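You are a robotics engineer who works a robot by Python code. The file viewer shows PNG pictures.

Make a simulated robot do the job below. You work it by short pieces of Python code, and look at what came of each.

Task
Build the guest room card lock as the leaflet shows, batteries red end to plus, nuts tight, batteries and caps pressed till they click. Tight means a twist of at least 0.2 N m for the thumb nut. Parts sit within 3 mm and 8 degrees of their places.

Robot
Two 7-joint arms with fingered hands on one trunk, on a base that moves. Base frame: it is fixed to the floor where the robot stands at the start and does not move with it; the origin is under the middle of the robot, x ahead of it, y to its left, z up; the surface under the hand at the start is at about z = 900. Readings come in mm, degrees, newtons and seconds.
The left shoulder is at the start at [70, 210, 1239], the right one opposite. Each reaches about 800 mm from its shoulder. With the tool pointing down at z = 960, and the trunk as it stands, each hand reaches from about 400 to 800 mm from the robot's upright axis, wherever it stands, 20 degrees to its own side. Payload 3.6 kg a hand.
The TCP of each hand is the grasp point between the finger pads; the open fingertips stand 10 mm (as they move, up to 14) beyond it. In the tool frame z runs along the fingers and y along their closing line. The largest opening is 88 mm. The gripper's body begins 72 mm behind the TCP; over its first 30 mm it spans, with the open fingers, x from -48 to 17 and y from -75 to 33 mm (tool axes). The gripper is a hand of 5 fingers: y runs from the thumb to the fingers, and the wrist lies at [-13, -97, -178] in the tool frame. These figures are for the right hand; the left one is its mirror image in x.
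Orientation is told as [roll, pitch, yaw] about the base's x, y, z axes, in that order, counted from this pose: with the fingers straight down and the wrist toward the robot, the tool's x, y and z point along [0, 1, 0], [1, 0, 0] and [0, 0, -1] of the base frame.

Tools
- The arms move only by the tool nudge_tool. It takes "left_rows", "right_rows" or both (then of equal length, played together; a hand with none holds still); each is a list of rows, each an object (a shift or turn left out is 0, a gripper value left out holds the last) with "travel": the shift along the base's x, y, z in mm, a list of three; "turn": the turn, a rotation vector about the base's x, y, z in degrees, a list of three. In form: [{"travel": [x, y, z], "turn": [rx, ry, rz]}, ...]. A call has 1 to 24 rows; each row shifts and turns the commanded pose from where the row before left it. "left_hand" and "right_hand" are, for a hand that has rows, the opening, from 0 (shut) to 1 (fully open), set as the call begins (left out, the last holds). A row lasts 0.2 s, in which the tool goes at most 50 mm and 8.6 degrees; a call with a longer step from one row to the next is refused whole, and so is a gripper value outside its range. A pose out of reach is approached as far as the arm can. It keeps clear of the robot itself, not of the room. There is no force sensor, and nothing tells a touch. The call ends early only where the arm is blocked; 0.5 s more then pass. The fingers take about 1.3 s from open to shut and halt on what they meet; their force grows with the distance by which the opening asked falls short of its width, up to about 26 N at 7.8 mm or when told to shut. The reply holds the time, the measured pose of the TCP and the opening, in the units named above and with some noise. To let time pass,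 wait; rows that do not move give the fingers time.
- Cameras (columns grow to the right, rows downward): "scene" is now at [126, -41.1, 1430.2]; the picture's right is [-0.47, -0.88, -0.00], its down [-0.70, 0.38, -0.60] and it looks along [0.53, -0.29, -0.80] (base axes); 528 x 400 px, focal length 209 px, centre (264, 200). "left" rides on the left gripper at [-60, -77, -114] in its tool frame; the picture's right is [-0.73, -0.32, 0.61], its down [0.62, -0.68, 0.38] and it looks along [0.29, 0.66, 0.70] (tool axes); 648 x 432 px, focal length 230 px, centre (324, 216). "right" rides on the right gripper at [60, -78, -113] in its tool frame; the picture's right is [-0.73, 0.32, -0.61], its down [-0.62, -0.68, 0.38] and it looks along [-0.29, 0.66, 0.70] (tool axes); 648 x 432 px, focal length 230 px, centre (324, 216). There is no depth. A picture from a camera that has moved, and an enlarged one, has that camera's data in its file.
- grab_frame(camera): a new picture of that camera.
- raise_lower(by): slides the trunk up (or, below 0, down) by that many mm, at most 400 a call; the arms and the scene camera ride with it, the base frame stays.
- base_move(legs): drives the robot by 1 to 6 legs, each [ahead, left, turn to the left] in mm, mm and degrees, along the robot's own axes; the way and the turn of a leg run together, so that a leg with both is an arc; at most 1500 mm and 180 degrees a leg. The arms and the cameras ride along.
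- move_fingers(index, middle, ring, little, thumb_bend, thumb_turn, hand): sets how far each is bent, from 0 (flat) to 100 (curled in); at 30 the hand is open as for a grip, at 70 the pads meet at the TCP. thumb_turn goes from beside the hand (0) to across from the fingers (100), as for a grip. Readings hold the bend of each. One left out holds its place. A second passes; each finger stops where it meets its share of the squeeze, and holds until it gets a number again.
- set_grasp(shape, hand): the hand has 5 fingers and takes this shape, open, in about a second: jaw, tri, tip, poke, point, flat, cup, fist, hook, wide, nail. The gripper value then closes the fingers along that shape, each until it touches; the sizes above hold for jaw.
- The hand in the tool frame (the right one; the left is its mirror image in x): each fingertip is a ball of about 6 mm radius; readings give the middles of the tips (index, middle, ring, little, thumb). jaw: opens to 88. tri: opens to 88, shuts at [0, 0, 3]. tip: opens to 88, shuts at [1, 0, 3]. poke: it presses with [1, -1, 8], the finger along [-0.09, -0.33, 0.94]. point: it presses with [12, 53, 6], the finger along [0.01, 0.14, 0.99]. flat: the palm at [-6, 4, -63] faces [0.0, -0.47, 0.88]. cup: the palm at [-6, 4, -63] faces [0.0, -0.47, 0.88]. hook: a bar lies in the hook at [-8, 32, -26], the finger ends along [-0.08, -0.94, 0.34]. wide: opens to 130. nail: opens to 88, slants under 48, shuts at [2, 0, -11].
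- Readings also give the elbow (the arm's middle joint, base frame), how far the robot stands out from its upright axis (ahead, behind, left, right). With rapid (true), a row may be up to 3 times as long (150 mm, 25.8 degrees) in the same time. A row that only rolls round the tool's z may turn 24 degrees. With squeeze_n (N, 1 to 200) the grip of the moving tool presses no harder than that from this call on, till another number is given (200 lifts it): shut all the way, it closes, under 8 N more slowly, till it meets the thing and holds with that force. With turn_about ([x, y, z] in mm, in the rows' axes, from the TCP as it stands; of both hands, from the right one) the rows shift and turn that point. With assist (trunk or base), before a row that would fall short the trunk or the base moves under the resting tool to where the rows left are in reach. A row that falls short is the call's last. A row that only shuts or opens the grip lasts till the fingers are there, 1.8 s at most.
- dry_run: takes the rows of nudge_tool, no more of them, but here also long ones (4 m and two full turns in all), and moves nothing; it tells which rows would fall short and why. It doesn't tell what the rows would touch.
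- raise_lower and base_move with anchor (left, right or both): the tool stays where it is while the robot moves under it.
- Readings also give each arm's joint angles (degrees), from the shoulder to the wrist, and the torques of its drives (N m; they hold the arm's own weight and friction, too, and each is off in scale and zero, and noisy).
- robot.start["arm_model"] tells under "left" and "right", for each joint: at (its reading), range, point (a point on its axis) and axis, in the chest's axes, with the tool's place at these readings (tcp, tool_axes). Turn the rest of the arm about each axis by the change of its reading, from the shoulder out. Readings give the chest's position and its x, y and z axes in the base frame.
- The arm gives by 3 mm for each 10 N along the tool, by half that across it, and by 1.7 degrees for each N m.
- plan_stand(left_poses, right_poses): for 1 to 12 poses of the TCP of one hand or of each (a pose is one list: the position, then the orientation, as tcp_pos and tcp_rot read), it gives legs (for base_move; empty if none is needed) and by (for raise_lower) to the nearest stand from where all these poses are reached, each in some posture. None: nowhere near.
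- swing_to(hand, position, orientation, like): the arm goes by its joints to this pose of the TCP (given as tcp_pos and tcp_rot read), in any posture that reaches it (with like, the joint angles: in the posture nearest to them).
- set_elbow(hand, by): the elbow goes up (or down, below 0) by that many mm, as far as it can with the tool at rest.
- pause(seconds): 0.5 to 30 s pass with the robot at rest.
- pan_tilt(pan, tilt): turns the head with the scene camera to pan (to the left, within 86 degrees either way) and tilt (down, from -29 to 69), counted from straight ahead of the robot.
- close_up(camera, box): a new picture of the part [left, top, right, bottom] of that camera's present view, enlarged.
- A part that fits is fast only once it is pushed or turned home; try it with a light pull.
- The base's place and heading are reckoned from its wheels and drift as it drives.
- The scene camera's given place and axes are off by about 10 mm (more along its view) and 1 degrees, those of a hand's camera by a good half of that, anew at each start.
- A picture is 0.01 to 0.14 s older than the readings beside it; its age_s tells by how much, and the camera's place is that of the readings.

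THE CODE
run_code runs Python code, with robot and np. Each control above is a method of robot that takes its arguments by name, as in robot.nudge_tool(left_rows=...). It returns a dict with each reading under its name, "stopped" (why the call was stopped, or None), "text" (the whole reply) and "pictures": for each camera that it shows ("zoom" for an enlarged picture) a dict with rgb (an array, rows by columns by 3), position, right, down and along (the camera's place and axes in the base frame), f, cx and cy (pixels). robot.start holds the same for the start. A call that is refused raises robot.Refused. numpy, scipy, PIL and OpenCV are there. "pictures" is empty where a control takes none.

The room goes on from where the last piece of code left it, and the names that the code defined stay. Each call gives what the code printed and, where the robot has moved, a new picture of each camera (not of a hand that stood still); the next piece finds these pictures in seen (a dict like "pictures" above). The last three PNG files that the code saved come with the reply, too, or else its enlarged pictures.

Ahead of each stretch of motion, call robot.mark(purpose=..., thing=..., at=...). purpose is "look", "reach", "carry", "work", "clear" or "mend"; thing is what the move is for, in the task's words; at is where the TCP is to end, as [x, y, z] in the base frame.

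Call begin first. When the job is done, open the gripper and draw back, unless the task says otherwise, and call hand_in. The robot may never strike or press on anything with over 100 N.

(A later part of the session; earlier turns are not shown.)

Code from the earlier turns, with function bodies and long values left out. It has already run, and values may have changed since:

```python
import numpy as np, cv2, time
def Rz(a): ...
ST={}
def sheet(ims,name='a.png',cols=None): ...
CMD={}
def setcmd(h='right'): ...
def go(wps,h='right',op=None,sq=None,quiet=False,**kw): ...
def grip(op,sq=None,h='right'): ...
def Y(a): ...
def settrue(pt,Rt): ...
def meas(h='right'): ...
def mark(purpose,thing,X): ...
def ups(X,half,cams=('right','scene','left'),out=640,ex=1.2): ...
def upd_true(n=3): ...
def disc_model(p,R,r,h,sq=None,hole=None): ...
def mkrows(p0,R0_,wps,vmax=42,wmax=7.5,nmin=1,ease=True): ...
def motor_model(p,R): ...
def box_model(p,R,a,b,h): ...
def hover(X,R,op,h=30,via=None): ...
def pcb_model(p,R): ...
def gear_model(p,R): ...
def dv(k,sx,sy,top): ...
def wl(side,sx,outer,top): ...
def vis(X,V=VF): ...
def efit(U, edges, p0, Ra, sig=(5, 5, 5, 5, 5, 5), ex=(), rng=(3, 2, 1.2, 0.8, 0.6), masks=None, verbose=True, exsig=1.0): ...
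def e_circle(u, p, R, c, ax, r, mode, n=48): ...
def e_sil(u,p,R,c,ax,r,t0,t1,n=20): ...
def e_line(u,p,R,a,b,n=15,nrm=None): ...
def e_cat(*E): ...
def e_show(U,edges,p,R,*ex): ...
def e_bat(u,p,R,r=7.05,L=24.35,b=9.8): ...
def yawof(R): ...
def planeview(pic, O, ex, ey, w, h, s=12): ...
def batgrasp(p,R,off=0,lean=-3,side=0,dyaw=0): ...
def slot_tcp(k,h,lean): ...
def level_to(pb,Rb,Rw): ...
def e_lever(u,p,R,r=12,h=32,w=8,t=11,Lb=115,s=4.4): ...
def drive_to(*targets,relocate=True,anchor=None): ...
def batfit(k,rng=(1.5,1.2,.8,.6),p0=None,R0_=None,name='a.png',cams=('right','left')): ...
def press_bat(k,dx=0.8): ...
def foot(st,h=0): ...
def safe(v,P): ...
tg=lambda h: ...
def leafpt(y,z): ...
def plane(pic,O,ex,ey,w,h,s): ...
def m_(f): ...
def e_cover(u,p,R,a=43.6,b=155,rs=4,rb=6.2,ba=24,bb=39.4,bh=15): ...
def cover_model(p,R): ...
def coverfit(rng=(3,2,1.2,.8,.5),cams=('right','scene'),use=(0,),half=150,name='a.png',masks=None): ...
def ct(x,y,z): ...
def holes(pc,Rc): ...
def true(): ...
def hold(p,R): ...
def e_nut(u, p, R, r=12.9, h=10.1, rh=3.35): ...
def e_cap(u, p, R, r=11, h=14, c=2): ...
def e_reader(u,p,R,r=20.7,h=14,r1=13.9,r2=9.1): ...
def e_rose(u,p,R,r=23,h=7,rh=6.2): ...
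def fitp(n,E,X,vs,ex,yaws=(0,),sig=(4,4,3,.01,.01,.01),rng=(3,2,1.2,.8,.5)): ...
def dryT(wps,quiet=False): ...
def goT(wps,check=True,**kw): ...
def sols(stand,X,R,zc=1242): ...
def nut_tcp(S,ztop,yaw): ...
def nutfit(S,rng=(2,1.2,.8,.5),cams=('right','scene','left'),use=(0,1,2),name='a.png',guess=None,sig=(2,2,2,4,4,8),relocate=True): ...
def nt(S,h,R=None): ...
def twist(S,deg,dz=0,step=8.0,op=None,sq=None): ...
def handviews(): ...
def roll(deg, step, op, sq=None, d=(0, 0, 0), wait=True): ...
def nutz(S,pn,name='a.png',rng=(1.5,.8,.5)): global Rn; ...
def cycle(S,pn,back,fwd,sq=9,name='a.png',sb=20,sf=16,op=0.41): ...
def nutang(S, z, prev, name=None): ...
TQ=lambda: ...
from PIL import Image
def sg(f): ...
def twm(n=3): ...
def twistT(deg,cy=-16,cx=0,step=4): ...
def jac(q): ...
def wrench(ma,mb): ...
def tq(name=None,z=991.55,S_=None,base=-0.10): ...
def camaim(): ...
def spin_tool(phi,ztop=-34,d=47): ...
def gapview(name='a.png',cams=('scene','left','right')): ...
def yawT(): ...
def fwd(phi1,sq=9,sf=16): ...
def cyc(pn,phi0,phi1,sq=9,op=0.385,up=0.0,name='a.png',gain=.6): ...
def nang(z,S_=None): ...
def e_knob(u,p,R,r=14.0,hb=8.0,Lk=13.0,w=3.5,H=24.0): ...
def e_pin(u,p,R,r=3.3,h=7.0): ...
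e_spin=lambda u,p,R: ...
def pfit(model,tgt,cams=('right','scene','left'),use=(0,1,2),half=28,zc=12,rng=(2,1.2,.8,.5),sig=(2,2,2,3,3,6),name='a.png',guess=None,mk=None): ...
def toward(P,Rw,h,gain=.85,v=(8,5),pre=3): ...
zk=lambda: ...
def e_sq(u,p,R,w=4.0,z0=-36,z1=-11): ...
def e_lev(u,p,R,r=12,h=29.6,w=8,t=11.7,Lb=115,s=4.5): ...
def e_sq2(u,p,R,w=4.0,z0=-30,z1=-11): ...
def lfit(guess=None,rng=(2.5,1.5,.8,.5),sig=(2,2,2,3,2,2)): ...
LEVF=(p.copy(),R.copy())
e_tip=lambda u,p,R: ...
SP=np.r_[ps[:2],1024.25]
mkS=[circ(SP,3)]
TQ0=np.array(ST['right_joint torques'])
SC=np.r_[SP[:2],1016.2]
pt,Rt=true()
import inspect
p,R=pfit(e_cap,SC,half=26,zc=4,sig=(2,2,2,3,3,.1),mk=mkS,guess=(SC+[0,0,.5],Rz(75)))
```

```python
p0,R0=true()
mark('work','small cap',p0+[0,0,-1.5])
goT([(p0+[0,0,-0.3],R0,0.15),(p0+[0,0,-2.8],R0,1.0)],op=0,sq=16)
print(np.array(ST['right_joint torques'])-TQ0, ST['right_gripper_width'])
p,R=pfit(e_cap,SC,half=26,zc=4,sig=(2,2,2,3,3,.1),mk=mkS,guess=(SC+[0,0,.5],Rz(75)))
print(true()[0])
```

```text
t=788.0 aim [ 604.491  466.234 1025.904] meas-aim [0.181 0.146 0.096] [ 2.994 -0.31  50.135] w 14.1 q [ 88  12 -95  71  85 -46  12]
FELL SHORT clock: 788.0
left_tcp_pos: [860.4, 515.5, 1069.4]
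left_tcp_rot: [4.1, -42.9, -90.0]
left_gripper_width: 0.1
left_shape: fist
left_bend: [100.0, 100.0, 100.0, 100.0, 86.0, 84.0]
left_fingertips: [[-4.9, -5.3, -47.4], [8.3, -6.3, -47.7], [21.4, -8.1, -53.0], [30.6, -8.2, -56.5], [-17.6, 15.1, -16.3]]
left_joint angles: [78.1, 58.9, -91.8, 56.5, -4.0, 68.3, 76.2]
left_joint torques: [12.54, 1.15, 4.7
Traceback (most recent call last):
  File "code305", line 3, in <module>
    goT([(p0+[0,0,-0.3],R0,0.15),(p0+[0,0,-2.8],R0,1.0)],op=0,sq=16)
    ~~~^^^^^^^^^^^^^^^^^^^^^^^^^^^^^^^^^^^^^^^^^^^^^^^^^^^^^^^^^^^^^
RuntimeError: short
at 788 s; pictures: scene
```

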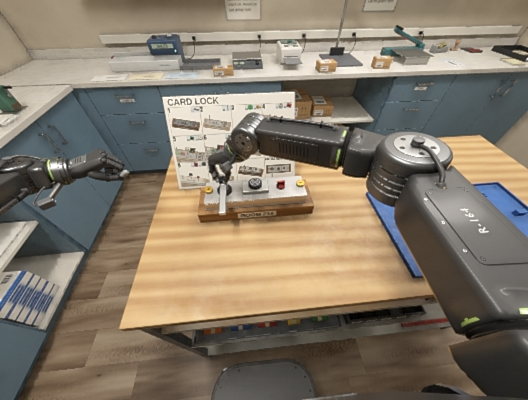

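```python
print({k:ST[k] for k in ST if k.startswith('right') or k in('stopped','taken')})
print(np.array(ST['right_joint torques'])-TQ0, ST['right_gripper_width'])
print(true(),meas(),CMD)
p,R=pfit(e_cap,SC,half=26,zc=4,sig=(2,2,2,3,3,.1),mk=mkS,guess=(SC+[0,0,.5],Rz(75)))
print(true()[0])
```

```text
{'stopped': None, 'right_tcp_pos': [784.3, 288.7, 1026.0], 'right_tcp_rot': [2.5, -1.5, 31.2], 'right_gripper_width': 14.1, 'right_shape': 'tri', 'right_bend': [67.0, 63.0, 100.0, 100.0, 63.0, 100.0], 'right_fingertips': [[6.9, 10.4, 3.2], [-7.0, 14.1, 3.1], [-20.5, -4.5, -55.9], [-31.3, -5.2, -59.5], [-0.4, -11.5, 2.1]], 'right_joint angles': [88.2, 12.1, -94.8, 71.3, 85.0, -46.2, 11.9], 'right_joint torques': [16.44, 1.31, 2.51, -0.3, -0.29, -0.02, -0.03], 'right_elbow': [466.8, 52.9, 1229.0], "right joints allow a turn about the tool's z of": [100.0, -50.0], 'right hand out of reach, approached as far as the arm can': 'row 13 (row 13: joint 3, 6 at its end (1 is at the shoulder); short by 25.0 mm and 4.0 degrees)', 'taken': ''}
[-4.84  0.55 -1.69 -0.02 -0.2  -0.59 -0.03] 14.1
(array([ 604.672,  466.38 , 1026.   ]), array([[-0.982, -0.176, -0.063],
       [-0.18 ,  0.981,  0.065],
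       [ 0.05 ,  0.075, -0.996]])) (array([ 604.672,  466.38 , 1026.   ]), array([[-0.982, -0.176, -0.063],
       [-0.18 ,  0.981,  0.065],
       [ 0.05 ,  0.075, -0.996]])) {'right': (array([ 784.3,  288.7, 1026. ]), array([[-0.988,  0.151, -0.038],
       [ 0.148,  0.986,  0.082],
       [ 0.05 ,  0.075, -0.996]])), 'left': (array([ 860.1,  513. , 1068.5]), array([[ 0.997,  0.001,  0.073],
       [ 0.05 , -0.733, -0.679],
       [ 0.052,  0.681, -0.731]]))}
 loc right n 319 / 457 near 304 d [ 0.222 -1.299 -0.058] [-0.03   0.007 -0.012] sd 0.09
 true-aim [ 0.518 -0.107  0.028] [ -3.009   0.352 -50.107]
efit [ 608.818  465.243 1017.454] rx,ry,yaw [-9.528  2.767 74.77 ] ex [] sd [0.078 0.079 0.053 0.339 0.385 0.1  ] n 201 med 0.21
part-target [1.087 0.35  1.254] axis [-0.147  0.089  0.985] in tool [-3.811  1.329  8.452]
[ 605.19   466.273 1026.028]
at 788 s; pictures: a.png
```

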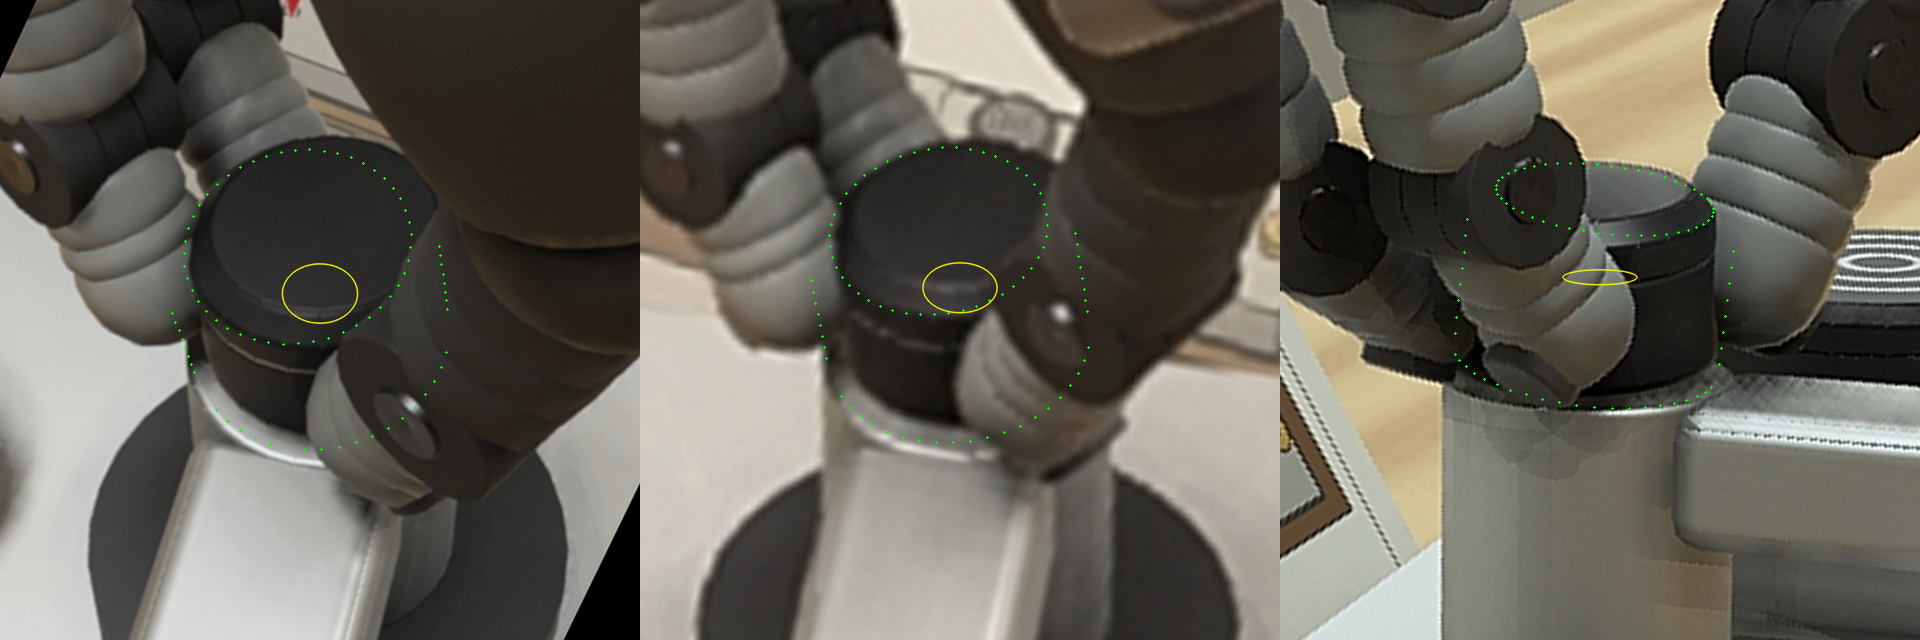

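```python
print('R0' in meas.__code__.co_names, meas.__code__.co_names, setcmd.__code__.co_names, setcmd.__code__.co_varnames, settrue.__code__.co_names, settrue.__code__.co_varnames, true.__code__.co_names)
import types
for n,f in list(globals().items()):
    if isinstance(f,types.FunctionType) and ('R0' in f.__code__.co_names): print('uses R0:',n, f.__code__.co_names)
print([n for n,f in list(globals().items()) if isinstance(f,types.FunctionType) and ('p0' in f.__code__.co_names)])
R0=np.array([[0,1,0],[1,0,0],[0,0,-1.]])
print(meas())
```

```text
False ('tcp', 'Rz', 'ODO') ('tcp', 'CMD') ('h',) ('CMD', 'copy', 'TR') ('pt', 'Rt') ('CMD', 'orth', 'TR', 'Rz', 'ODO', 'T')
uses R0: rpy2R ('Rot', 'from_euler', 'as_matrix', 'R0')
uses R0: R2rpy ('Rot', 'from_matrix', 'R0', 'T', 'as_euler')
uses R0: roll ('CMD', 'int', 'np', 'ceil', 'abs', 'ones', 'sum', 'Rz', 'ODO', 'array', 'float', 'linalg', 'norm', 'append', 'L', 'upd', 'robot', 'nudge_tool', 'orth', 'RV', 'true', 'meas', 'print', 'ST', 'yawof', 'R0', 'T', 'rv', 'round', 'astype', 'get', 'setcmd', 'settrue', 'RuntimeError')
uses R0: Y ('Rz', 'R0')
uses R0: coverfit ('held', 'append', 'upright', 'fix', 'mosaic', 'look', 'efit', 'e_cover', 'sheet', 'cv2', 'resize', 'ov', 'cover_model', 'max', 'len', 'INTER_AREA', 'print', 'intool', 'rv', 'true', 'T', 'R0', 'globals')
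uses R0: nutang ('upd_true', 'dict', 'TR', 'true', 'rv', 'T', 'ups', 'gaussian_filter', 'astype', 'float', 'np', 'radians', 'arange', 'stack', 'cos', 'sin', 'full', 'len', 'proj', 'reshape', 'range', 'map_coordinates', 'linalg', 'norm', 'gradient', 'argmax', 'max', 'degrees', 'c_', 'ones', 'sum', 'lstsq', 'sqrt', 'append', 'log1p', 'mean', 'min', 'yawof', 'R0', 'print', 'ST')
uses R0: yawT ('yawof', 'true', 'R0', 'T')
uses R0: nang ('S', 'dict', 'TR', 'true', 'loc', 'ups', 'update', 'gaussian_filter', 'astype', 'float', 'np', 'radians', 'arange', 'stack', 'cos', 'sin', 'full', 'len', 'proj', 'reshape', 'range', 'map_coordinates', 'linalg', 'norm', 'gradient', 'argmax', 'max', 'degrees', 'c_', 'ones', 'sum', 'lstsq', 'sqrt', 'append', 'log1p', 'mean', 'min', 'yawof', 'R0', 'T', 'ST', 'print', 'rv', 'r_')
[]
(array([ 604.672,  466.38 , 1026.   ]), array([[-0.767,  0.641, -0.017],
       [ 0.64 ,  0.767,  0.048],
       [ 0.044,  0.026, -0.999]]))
at 788 s; pictures: none, as the robot has not moved
```

```python
setcmd('right'); settrue(*meas()); upd_true(3); print(true())
p,R=pfit(e_cap,SC,half=26,zc=4,sig=(2,2,2,2,2,.1),mk=mkS,guess=(SC+[-.3,.7,0],Rz(75)))
print(p)
```

```text
loc right n 334 / 462 near 321 d [ 0.224 -1.244  0.004] [-0.034  0.017 -0.021] sd 0.09
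 true-aim [ 0.504 -0.076  0.073] [-0.109  0.052 -0.042]
(array([ 605.176,  466.305, 1026.073]), array([[-0.767,  0.642, -0.018],
       [ 0.64 ,  0.767,  0.046],
       [ 0.043,  0.024, -0.999]]))
 loc right n 320 / 453 near 305 d [ 0.209 -1.258 -0.057] [-0.031  0.006 -0.02 ] sd 0.08
 true-aim [ 0.007 -0.005 -0.043] [ 0.004 -0.01   0.001]
efit [ 608.176  465.463 1016.799] rx,ry,yaw [-6.206  1.525 74.918] ex [] sd [0.072 0.069 0.047 0.309 0.343 0.1  ] n 189 med 0.16
part-target [0.445 0.57  0.599] axis [-0.097  0.054  0.994] in tool [-3.228  1.055  9.129]
[ 608.176  465.463 1016.799]
at 788 s; pictures: a.png
```

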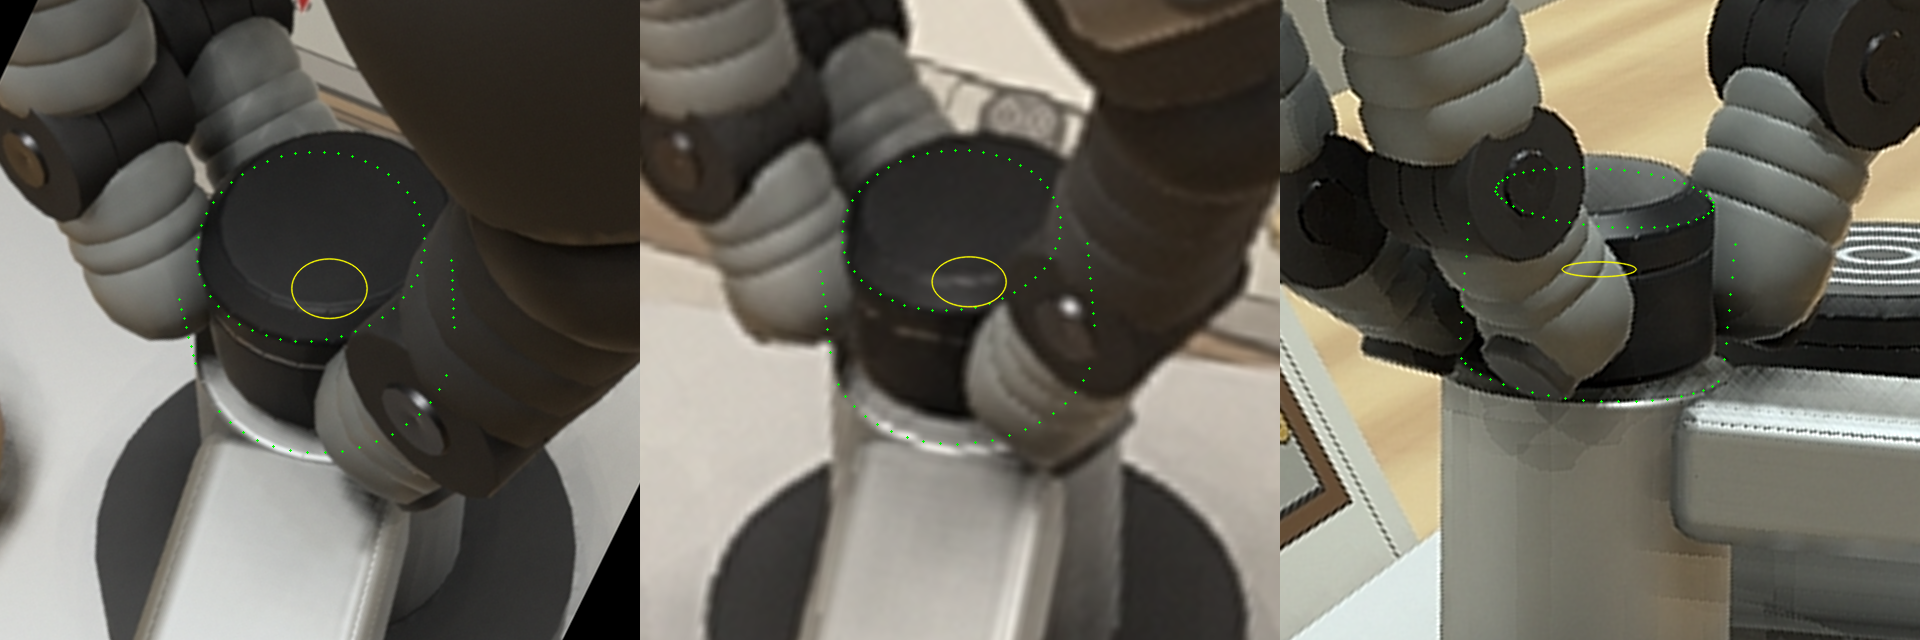

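```python
U=ups(SC+[0,0,6],22,cams=('right','scene','left'),out=800)
from scipy.spatial.transform import Rotation as Rot
best=[]
for rx in (-15,-8,0,8):
  for ry in (-8,0,8):
    for dz in (0.5,2):
      Rg_=Rot.from_euler('xy',[rx,ry],degrees=True).as_matrix()@Rz(75)
      pg_=SC+[0,0,dz+7]-Rg_[:,2]*7+[0.5,0,0]
      try:
        pp,RR=efit(U,e_cap,pg_,Rg_,sig=(3,3,3,10,10,.1),rng=(1.5,1,.6,.4))
        best.append((pp,RR))
      except Exception as e: print(e)
print(type(U[0]), U[0].keys())
sheet([u['rgb'] for u in U],'a.png',3)
```

```text
efit [ 609.898  464.123 1017.721] rx,ry,yaw [-13.319   5.864  74.107] ex [] sd [0.067 0.07  0.049 0.313 0.34  0.1  ] n 201 med 0.14
efit [ 609.955  464.051 1017.791] rx,ry,yaw [-13.67    6.153  74.062] ex [] sd [0.066 0.07  0.049 0.315 0.34  0.1  ] n 202 med 0.14
efit [ 609.885  463.796 1017.674] rx,ry,yaw [-11.213  10.008  75.105] ex [] sd [0.07  0.071 0.053 0.337 0.36  0.1  ] n 198 med 0.15
efit [ 609.755  463.384 1017.465] rx,ry,yaw [-3.711  9.736 74.821] ex [] sd [0.069 0.071 0.05  0.323 0.338 0.1  ] n 206 med 0.15
efit [ 609.742  463.257 1017.601] rx,ry,yaw [-5.533 13.604 76.683] ex [] sd [0.07  0.073 0.05  0.333 0.343 0.1  ] n 204 med 0.14
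efit [ 609.501  463.869 1017.594] rx,ry,yaw [-1.448  6.093 76.403] ex [] sd [0.062 0.064 0.042 0.277 0.309 0.1  ] n 216 med 0.10
efit [ 608.608  464.911 1017.442] rx,ry,yaw [-9.782  4.667 74.117] ex [] sd [0.072 0.067 0.045 0.322 0.321 0.1  ] n 204 med 0.14
efit [ 610.097  463.99  1017.821] rx,ry,yaw [-14.019   6.374  73.789] ex [] sd [0.07  0.069 0.05  0.325 0.346 0.1  ] n 204 med 0.14
efit [ 609.963  464.069 1017.75 ] rx,ry,yaw [-13.524   6.56   75.02 ] ex [] sd [0.066 0.068 0.047 0.308 0.327 0.1  ] n 206 med 0.13
efit [ 609.477  463.827 1017.582] rx,ry,yaw [-1.622  5.386 74.935] ex [] sd [0.062 0.063 0.04  0.268 0.305 0.1  ] n 215 med 0.08
efit [ 608.48   464.959 1017.651] rx,ry,yaw [ 0.482  5.508 75.818] ex [] sd [0.077 0.069 0.046 0.328 0.32  0.1  ] n 188 med 0.13
efit [ 609.494  463.865 1017.561] rx,ry,yaw [-1.393  5.401 75.884] ex [] sd [0.062 0.064 0.04  0.27  0.296 0.1  ] n 216 med 0.08
efit [ 609.891  464.126 1017.741] rx,ry,yaw [-13.387   5.703  73.692] ex [] sd [0.066 0.071 0.048 0.31  0.343 0.1  ] n 201 med 0.13
efit [ 609.629  464.107 1017.738] rx,ry,yaw [-3.017  2.713 74.69 ] ex [] sd [0.065 0.063 0.041 0.3   0.31  0.1  ] n 210 med 0.11
efit [ 609.478  463.881 1017.596] rx,ry,yaw [-1.701  5.169 74.923] ex [] sd [0.063 0.064 0.04  0.271 0.306 0.1  ] n 215 med 0.09
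efit [ 609.481  463.898 1017.594] rx,ry,yaw [-1.674  5.169 74.924] ex [] sd [0.062 0.064 0.04  0.27  0.309 0.1  ] n 216 med 0.09
efit [ 609.463  463.903 1017.573] rx,ry,yaw [-1.404  5.243 75.315] ex [] sd [0.063 0.062 0.041 0.273 0.297 0.1  ] n 217 med 0.09
efit [ 609.479  463.875 1017.559] rx,ry,yaw [-1.413  5.334 75.32 ] ex [] sd [0.062 0.063 0.041 0.274 0.3   0.1  ] n 215 med 0.09
efit [ 608.729  466.159 1016.787] rx,ry,yaw [-5.103 -8.408 75.923] ex [] sd [0.07  0.058 0.042 0.299 0.311 0.1  ] n 192 med 0.17
efit [ 610.057  465.04  1019.023] rx,ry,yaw [-11.857  -7.619  75.719] ex [] sd [0.068 0.069 0.046 0.337 0.329 0.1  ] n 197 med 0.16
efit [ 609.53   463.983 1017.636] rx,ry,yaw [-2.03   4.147 74.864] ex [] sd [0.061 0.062 0.04  0.268 0.302 0.1  ] n 215 med 0.09
efit [ 609.552  464.177 1017.763] rx,ry,yaw [-2.493  2.51  74.823] ex [] sd [0.064 0.061 0.041 0.294 0.307 0.1  ] n 210 med 0.10
efit [ 609.254  466.213 1016.827] rx,ry,yaw [ 2.201 -4.009 74.125] ex [] sd [0.07  0.06  0.044 0.296 0.292 0.1  ] n 212 med 0.15
efit [ 609.469  464.322 1017.839] rx,ry,yaw [-2.219  1.676 74.442] ex [] sd [0.064 0.059 0.041 0.294 0.308 0.1  ] n 210 med 0.09
<class 'dict'> dict_keys(['position', 'right', 'down', 'along', 'f', 'cx', 'cy', 'age_s', 'rgb', 'cam', 'st', 'raw'])
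at 788 s; pictures: none, as the robot has not moved
```

```python
pp,RR=best[9]
ims=e_show(U,e_cap,pp,RR)
sheet(ims+[u['rgb'] for u in U],'b.png',3)
pl,Rl=lfit(guess=LEVF); print(pl, LEVF[0], LEVF[1][:,2], yawof(LEVF[1]))
```

```text
loc right n 321 / 466 near 305 d [ 0.216 -1.288 -0.029] [-0.029  0.012 -0.013] sd 0.08
 true-aim [-0.007 -0.015  0.02 ] [0.002 0.005 0.007]
efit [609.164 464.305 986.37 ] rx,ry,yaw [-2.035 -0.929  0.623] ex [] sd [0.028 0.047 0.038 0.122 0.039 0.029] n 439 med 0.11
hub bottom - tip [  1.433  -0.587 -37.88 ] axis [-0.017  0.035  0.999] yaw 0.62 in tool [-6.036  0.078 39.47 ]
[609.164 464.305 986.37 ] [608.332 464.927 985.953] [-0.03   0.002  1.   ] 0.6689750657081034
at 788 s; pictures: a.png
```

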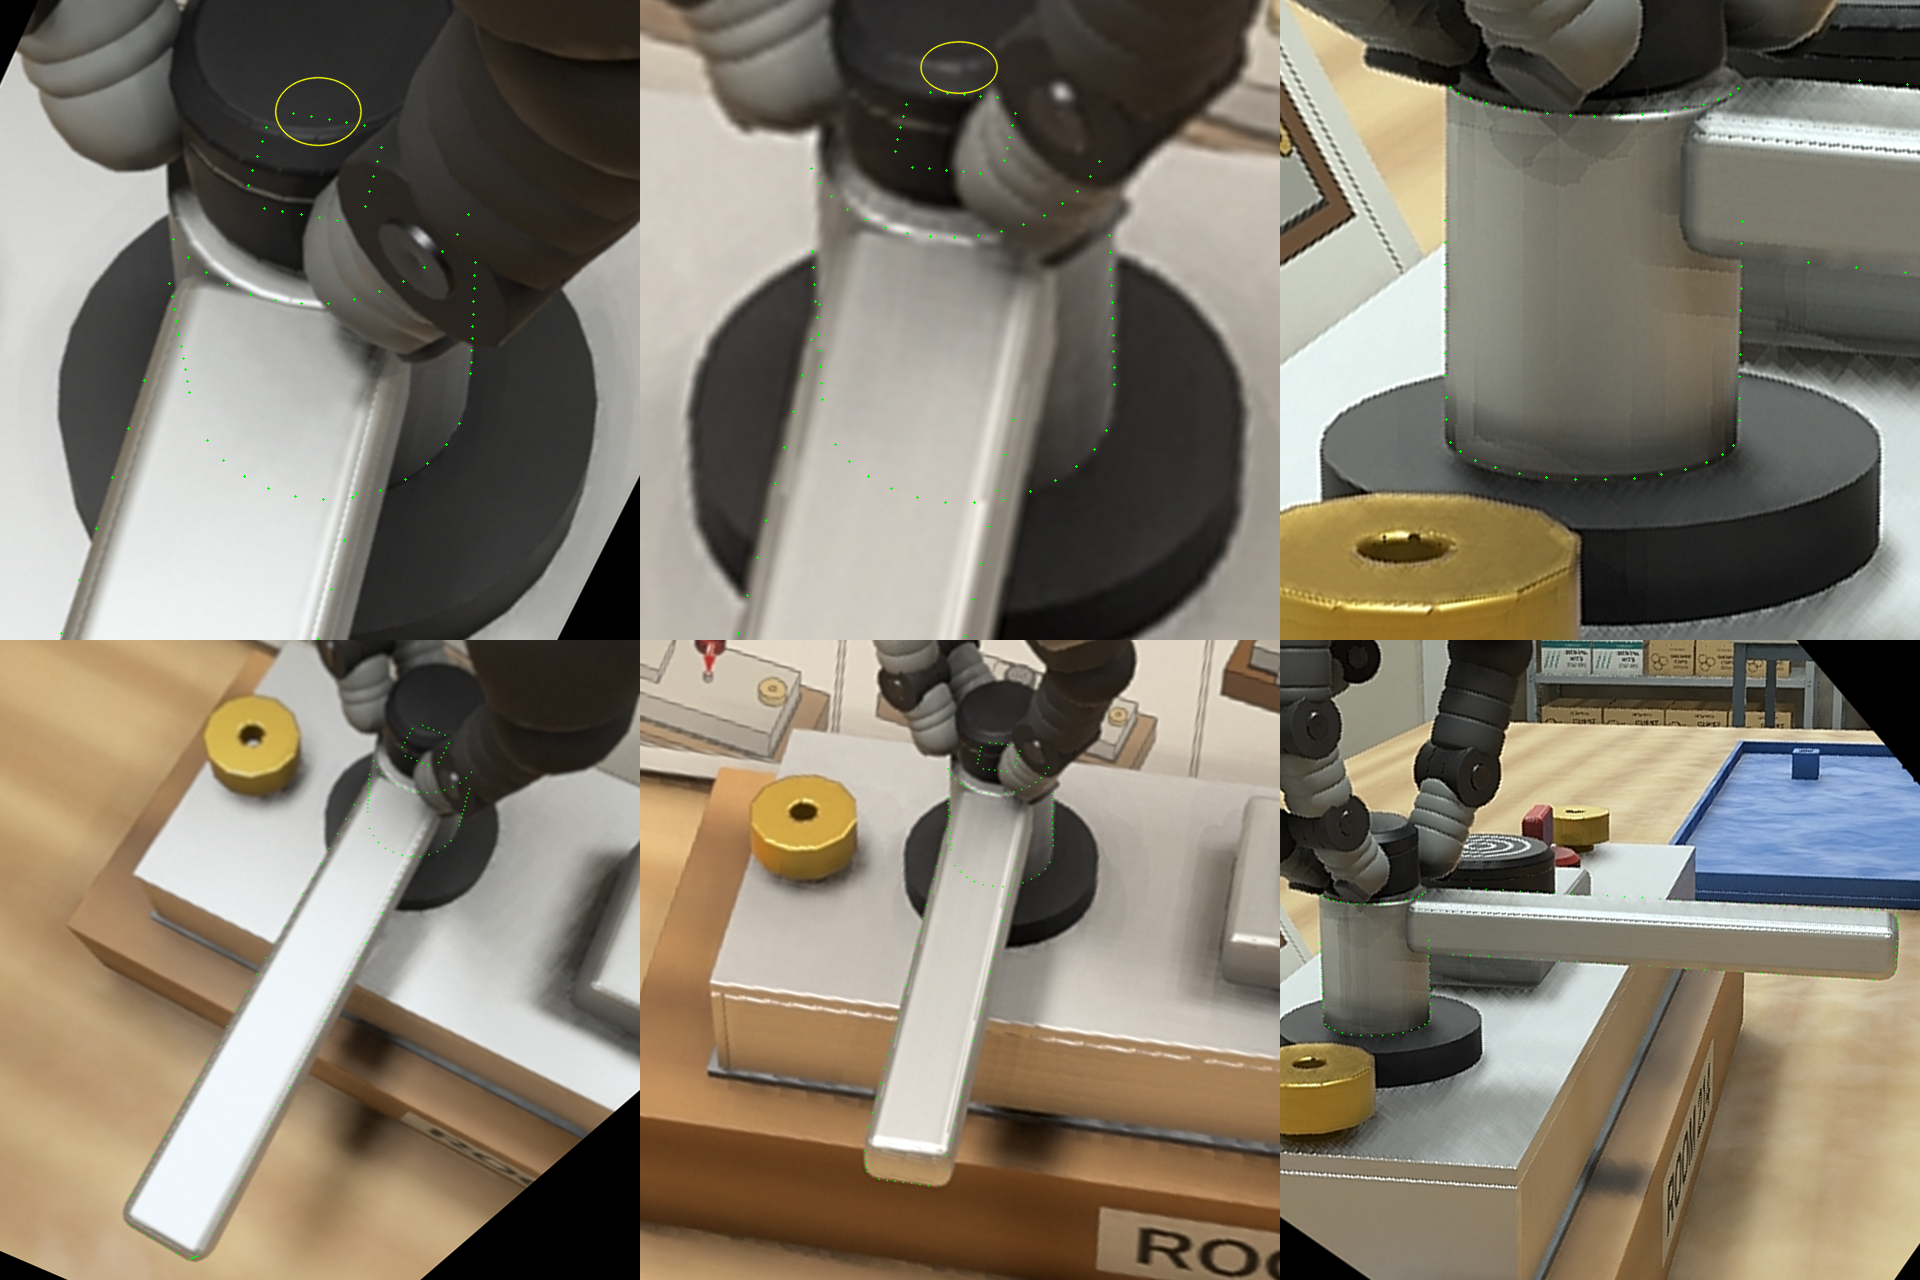

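```python
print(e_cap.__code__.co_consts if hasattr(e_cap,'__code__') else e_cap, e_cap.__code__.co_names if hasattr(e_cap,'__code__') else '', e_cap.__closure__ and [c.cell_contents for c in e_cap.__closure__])
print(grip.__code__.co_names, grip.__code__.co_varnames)
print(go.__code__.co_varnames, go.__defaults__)
print(np.array(ST['right_joint torques'])-TQ0)
Image.open('b.png').save('c.png')
```

```text
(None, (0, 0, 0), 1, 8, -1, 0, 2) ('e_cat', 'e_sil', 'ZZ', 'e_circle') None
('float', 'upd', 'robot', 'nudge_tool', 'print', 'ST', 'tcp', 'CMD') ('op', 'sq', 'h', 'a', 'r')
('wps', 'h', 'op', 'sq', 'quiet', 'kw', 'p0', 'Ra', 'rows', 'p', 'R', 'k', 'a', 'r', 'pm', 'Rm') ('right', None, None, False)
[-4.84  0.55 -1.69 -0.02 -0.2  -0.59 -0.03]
at 788 s; pictures: none, as the robot has not moved
```

```python
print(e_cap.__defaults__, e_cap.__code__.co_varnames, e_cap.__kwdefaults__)
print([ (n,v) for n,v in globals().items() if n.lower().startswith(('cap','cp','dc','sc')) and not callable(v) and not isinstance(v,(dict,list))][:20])
import glob,os
print(sorted(glob.glob('*'))[:80])
display_img=Image.open('b.png'); print(display_img.size); display_img.resize((1920,1280)).save('a.png')
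```

```text
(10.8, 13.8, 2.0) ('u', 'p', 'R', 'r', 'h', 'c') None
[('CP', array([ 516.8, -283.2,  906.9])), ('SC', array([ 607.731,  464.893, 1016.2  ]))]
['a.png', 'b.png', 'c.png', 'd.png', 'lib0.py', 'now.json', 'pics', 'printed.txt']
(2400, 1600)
at 788 s; pictures: a.png
```

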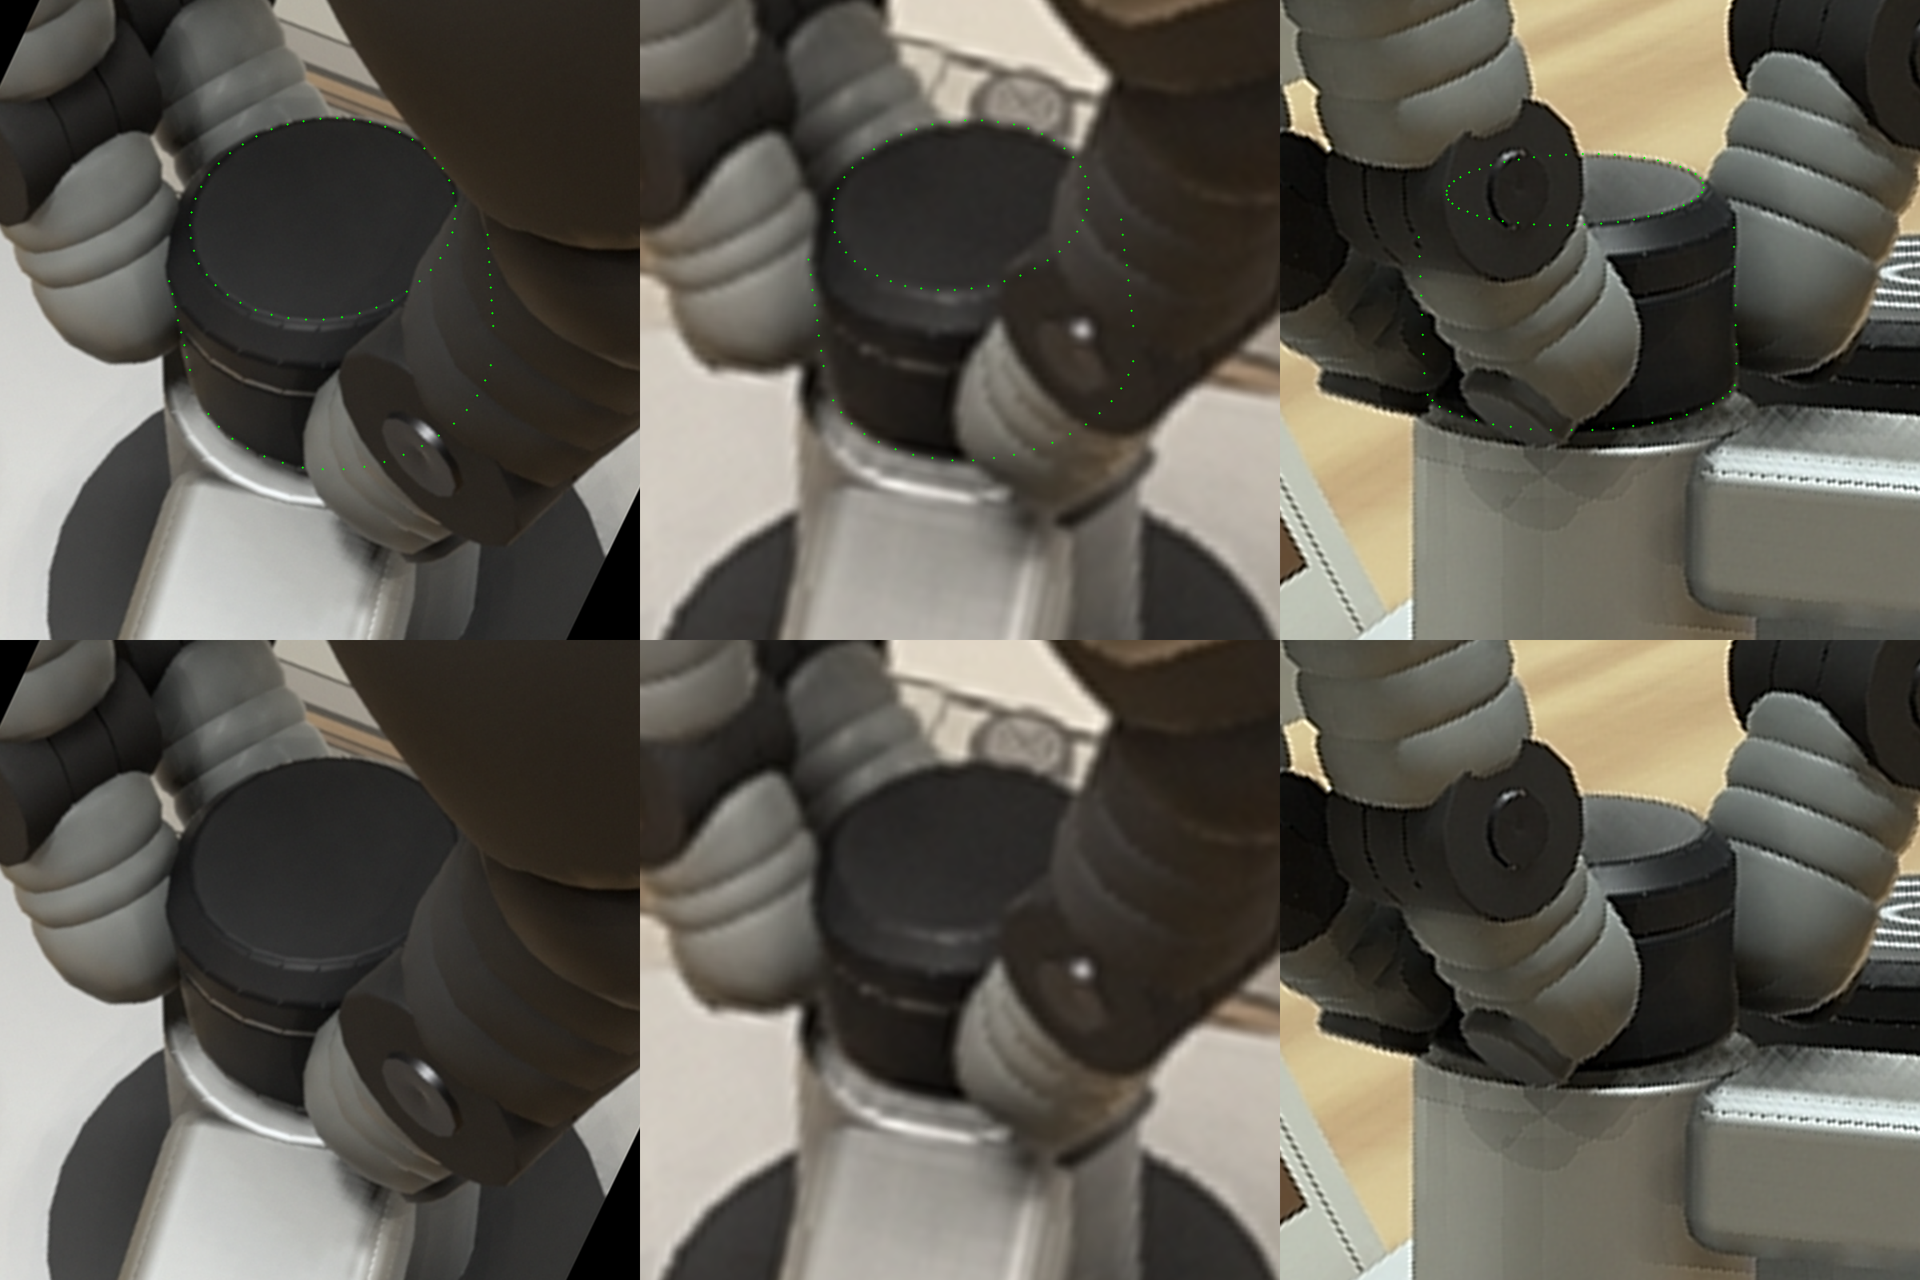

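```python
pa,Ra=true()
tg=np.array([606.0,464.5,1045.5])
mark('work','small cap',[606.0,464.5,1038.0])
goT([(pa+[0,0,2.0],Ra,1.0),(pa+[0,0,9],Ra,5),(tg+[0,0,2.6],Y(50),6)],op=0.40,sq=16)
print(np.array(ST['right_joint torques'])-TQ0, ST['right_gripper_width'])
p,R=pfit(e_cap,SC,half=26,zc=4,sig=(2,2,2,4,4,.1),mk=mkS,guess=(SC+[0.5,0,1.3],Rz(75)))
print(p,true()[0])
```

```text
t=790.9 aim [ 606.   464.5 1048.1] meas-aim [ 0.274 -0.636 -4.9  ] [-0.124  0.628 -0.289] w 35.7 q [ 91  11 -95  71  85 -50  13]
[-0.01 -1.08  0.18 -0.65  0.09 -0.16 -0.04] 35.7
 loc right n 339 / 482 near 325 d [-0.247  0.192  0.09 ] [ 0.12  -0.028 -0.015] sd 0.09
 true-aim [ 1.329 -1.008 -4.701] [-0.001  0.425 -0.388]
efit [ 607.657  464.133 1017.779] rx,ry,yaw [-0.637 -0.814 75.005] ex [] sd [0.058 0.051 0.034 0.243 0.239 0.1  ] n 248 med 0.08
part-target [-0.074 -0.76   1.579] axis [-0.014 -0.011  1.   ] in tool [ 0.02   0.824 25.617]
[ 607.657  464.133 1017.779] [ 607.329  463.492 1043.399]
at 791 s; pictures: scene, right, a.png
```

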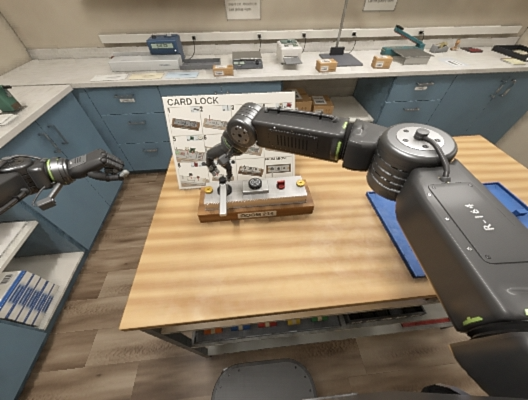

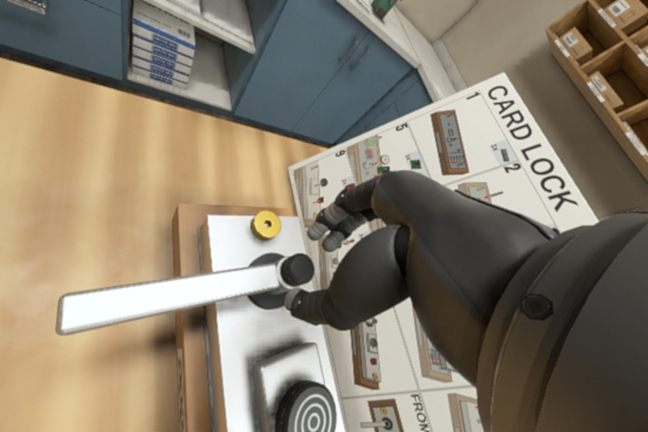

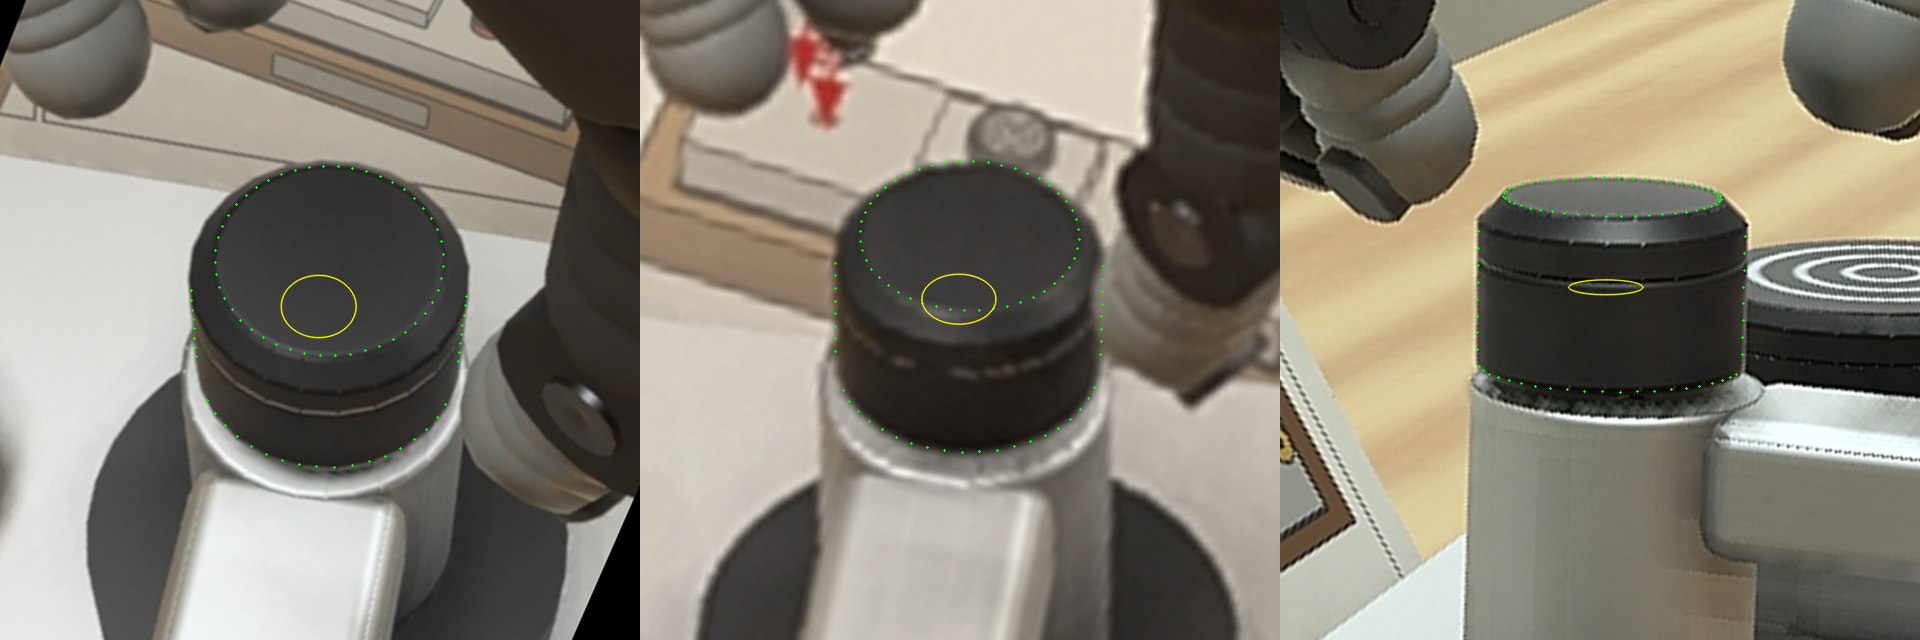

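```python
pa,Ra=true()
tg=np.array([606.2,463.7,1046.0])
goT([(tg,Ra,2.6),(tg+[0,0,-0.3],Ra,0.1),(tg+[0,0,-3.0],Ra,1.4)],op=0,sq=25)
print(np.array(ST['right_joint torques'])-TQ0, ST['right_gripper_width'],ST['right_fingertips'])
p,R=pfit(e_cap,SC,half=26,zc=10,sig=(2,2,2,4,4,.1),mk=mkS,guess=(p,R))
pa,Ra=true()
for i in (0,1,4): print(pa+Ra@np.array(ST['right_fingertips'][i])-(p+R[:,2]*13.8))
```

```text
t=792.9 aim [ 606.2  463.7 1043. ] meas-aim [-0.847  0.694 -0.5  ] [-0.123  0.203  0.1  ] w 0.1 q [ 91  12 -95  72  84 -50  14]
[-1.35 -0.93  0.13 -0.55  0.07 -0.05 -0.01] 0.1 [[7.2, 0.2, 2.4], [-6.9, 2.2, 3.4], [-21.0, -5.6, -47.0], [-30.9, -7.1, -52.5], [-0.4, -3.4, 1.8]]
 loc right n 381 / 532 near 367 d [-0.023 -0.816  1.305] [-0.057 -0.024  0.033] sd 0.08
 true-aim [-0.725  0.394 -0.177] [-0.138  0.029  0.037]
efit [ 607.585  464.132 1017.768] rx,ry,yaw [-0.888 -0.484 75.   ] ex [] sd [0.062 0.051 0.036 0.25  0.248 0.1  ] n 230 med 0.09
part-target [-0.146 -0.76   1.568] axis [-0.017 -0.004  1.   ] in tool [-1.696  1.57  25.037]
[-7.25   4.828  8.888]
[ 4.782 -2.78   7.811]
[-3.785 -2.835  9.479]
at 793 s; pictures: scene, right, a.png
```

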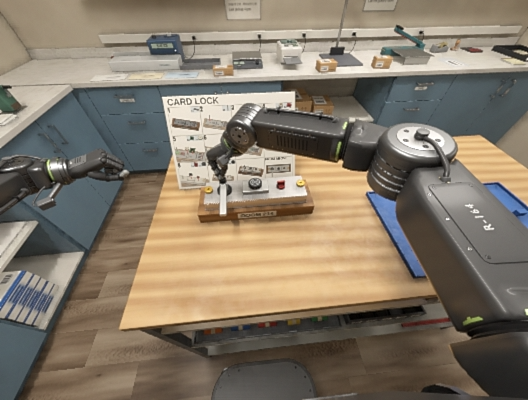

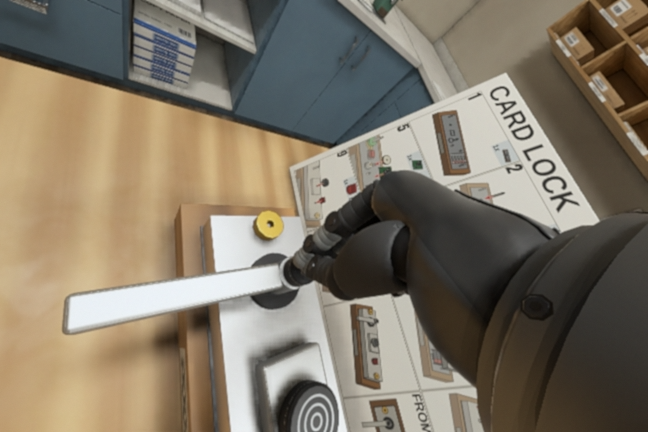

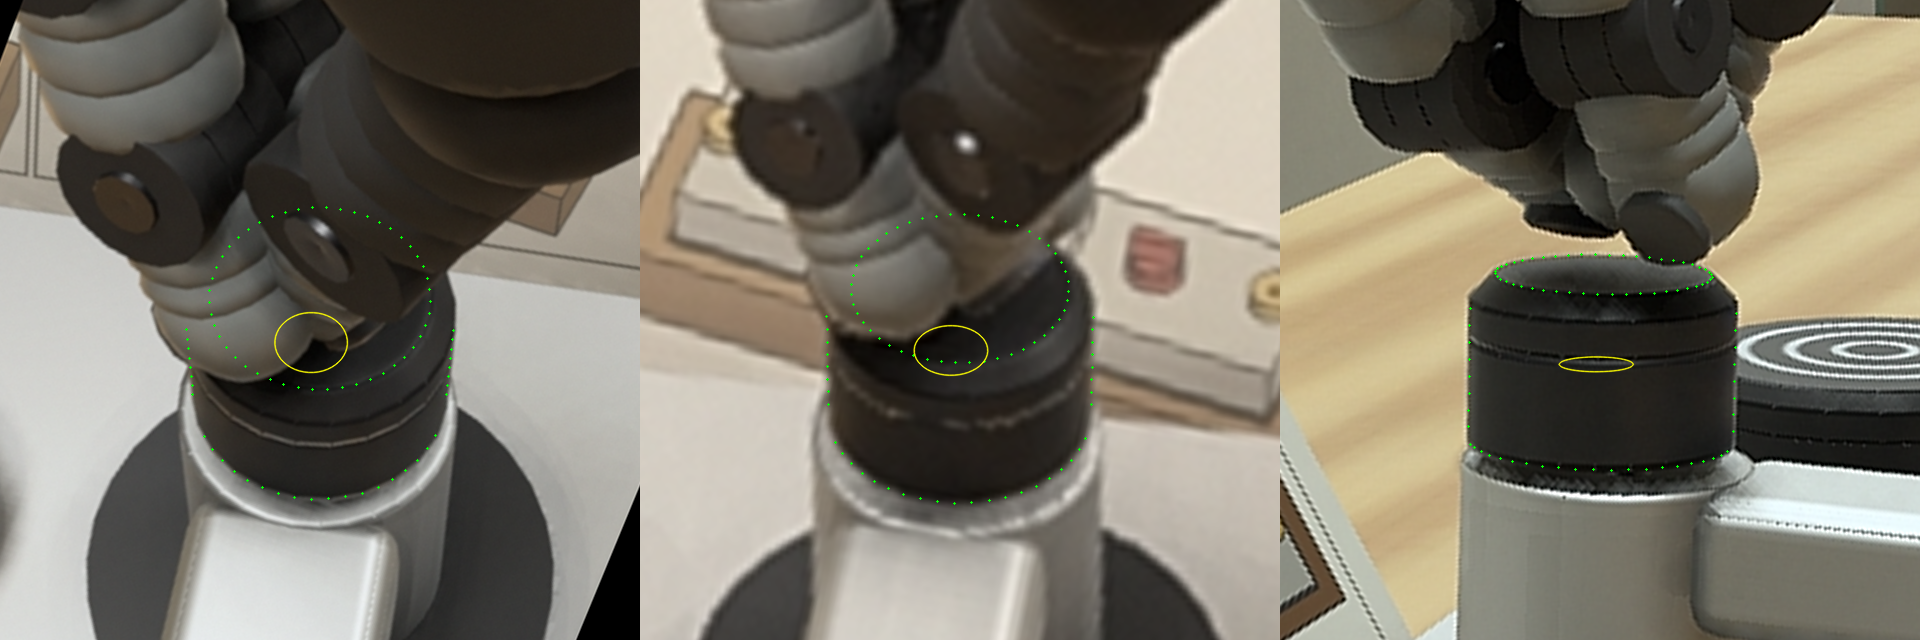

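```python
pa,Ra=true(); TQ1=np.array(ST['right_joint torques']); PTOP=pa.copy()
mark('work','small cap',pa+[1.1,-.5,-3.5])
goT([(pa+[1.1,-.5,-1.5],Ra,1.5),(pa+[1.1,-.5,-10],Ra,1.7)])
print(np.array(ST['right_joint torques'])-TQ1, ST['right_gripper_width'],ST['right_fingertips'])
AIM=true()[0].copy()
p,R=pfit(e_cap,SC,half=26,zc=10,sig=(2,2,2,4,4,.1),mk=mkS,guess=(p+[0,0,-.7],R))
pa,Ra=true();print('defl',pa-AIM)
for i in (0,1,4): print(pa+Ra@np.array(ST['right_fingertips'][i])-(p+R[:,2]*13.8))
```

```text
t=794.9 aim [ 606.575  463.594 1032.823] meas-aim [-2.462  1.643  4.777] [ 0.114 -0.173  0.164] w 0.1 q [ 90  11 -95  72  84 -49  14]
[-7.08  1.76 -2.99  0.53 -0.23 -1.32 -0.09] 0.1 [[6.3, -1.0, 1.6], [-8.6, -5.8, -2.2], [-21.8, -3.2, -54.4], [-30.5, -4.5, -59.5], [-0.4, 4.9, -0.6]]
 loc right n 362 / 518 near 351 d [ 1.388 -1.533  1.958] [-0.047 -0.032  0.012] sd 0.11
 true-aim [-1.757  1.149  5.84 ] [ 0.244 -0.121 -0.014]
efit [ 607.213  463.52  1017.023] rx,ry,yaw [-5.596  1.603 74.882] ex [] sd [0.062 0.053 0.041 0.278 0.257 0.1  ] n 233 med 0.09
part-target [-0.518 -1.372  0.823] axis [-0.087  0.052  0.995] in tool [-2.739  0.671 21.623]
defl [-1.757  1.149  5.84 ]
[-6.654  3.822  6.349]
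[ 1.612 -9.492 10.076]
[2.285 3.974 8.498]
at 813 s; pictures: scene, right, a.png
```

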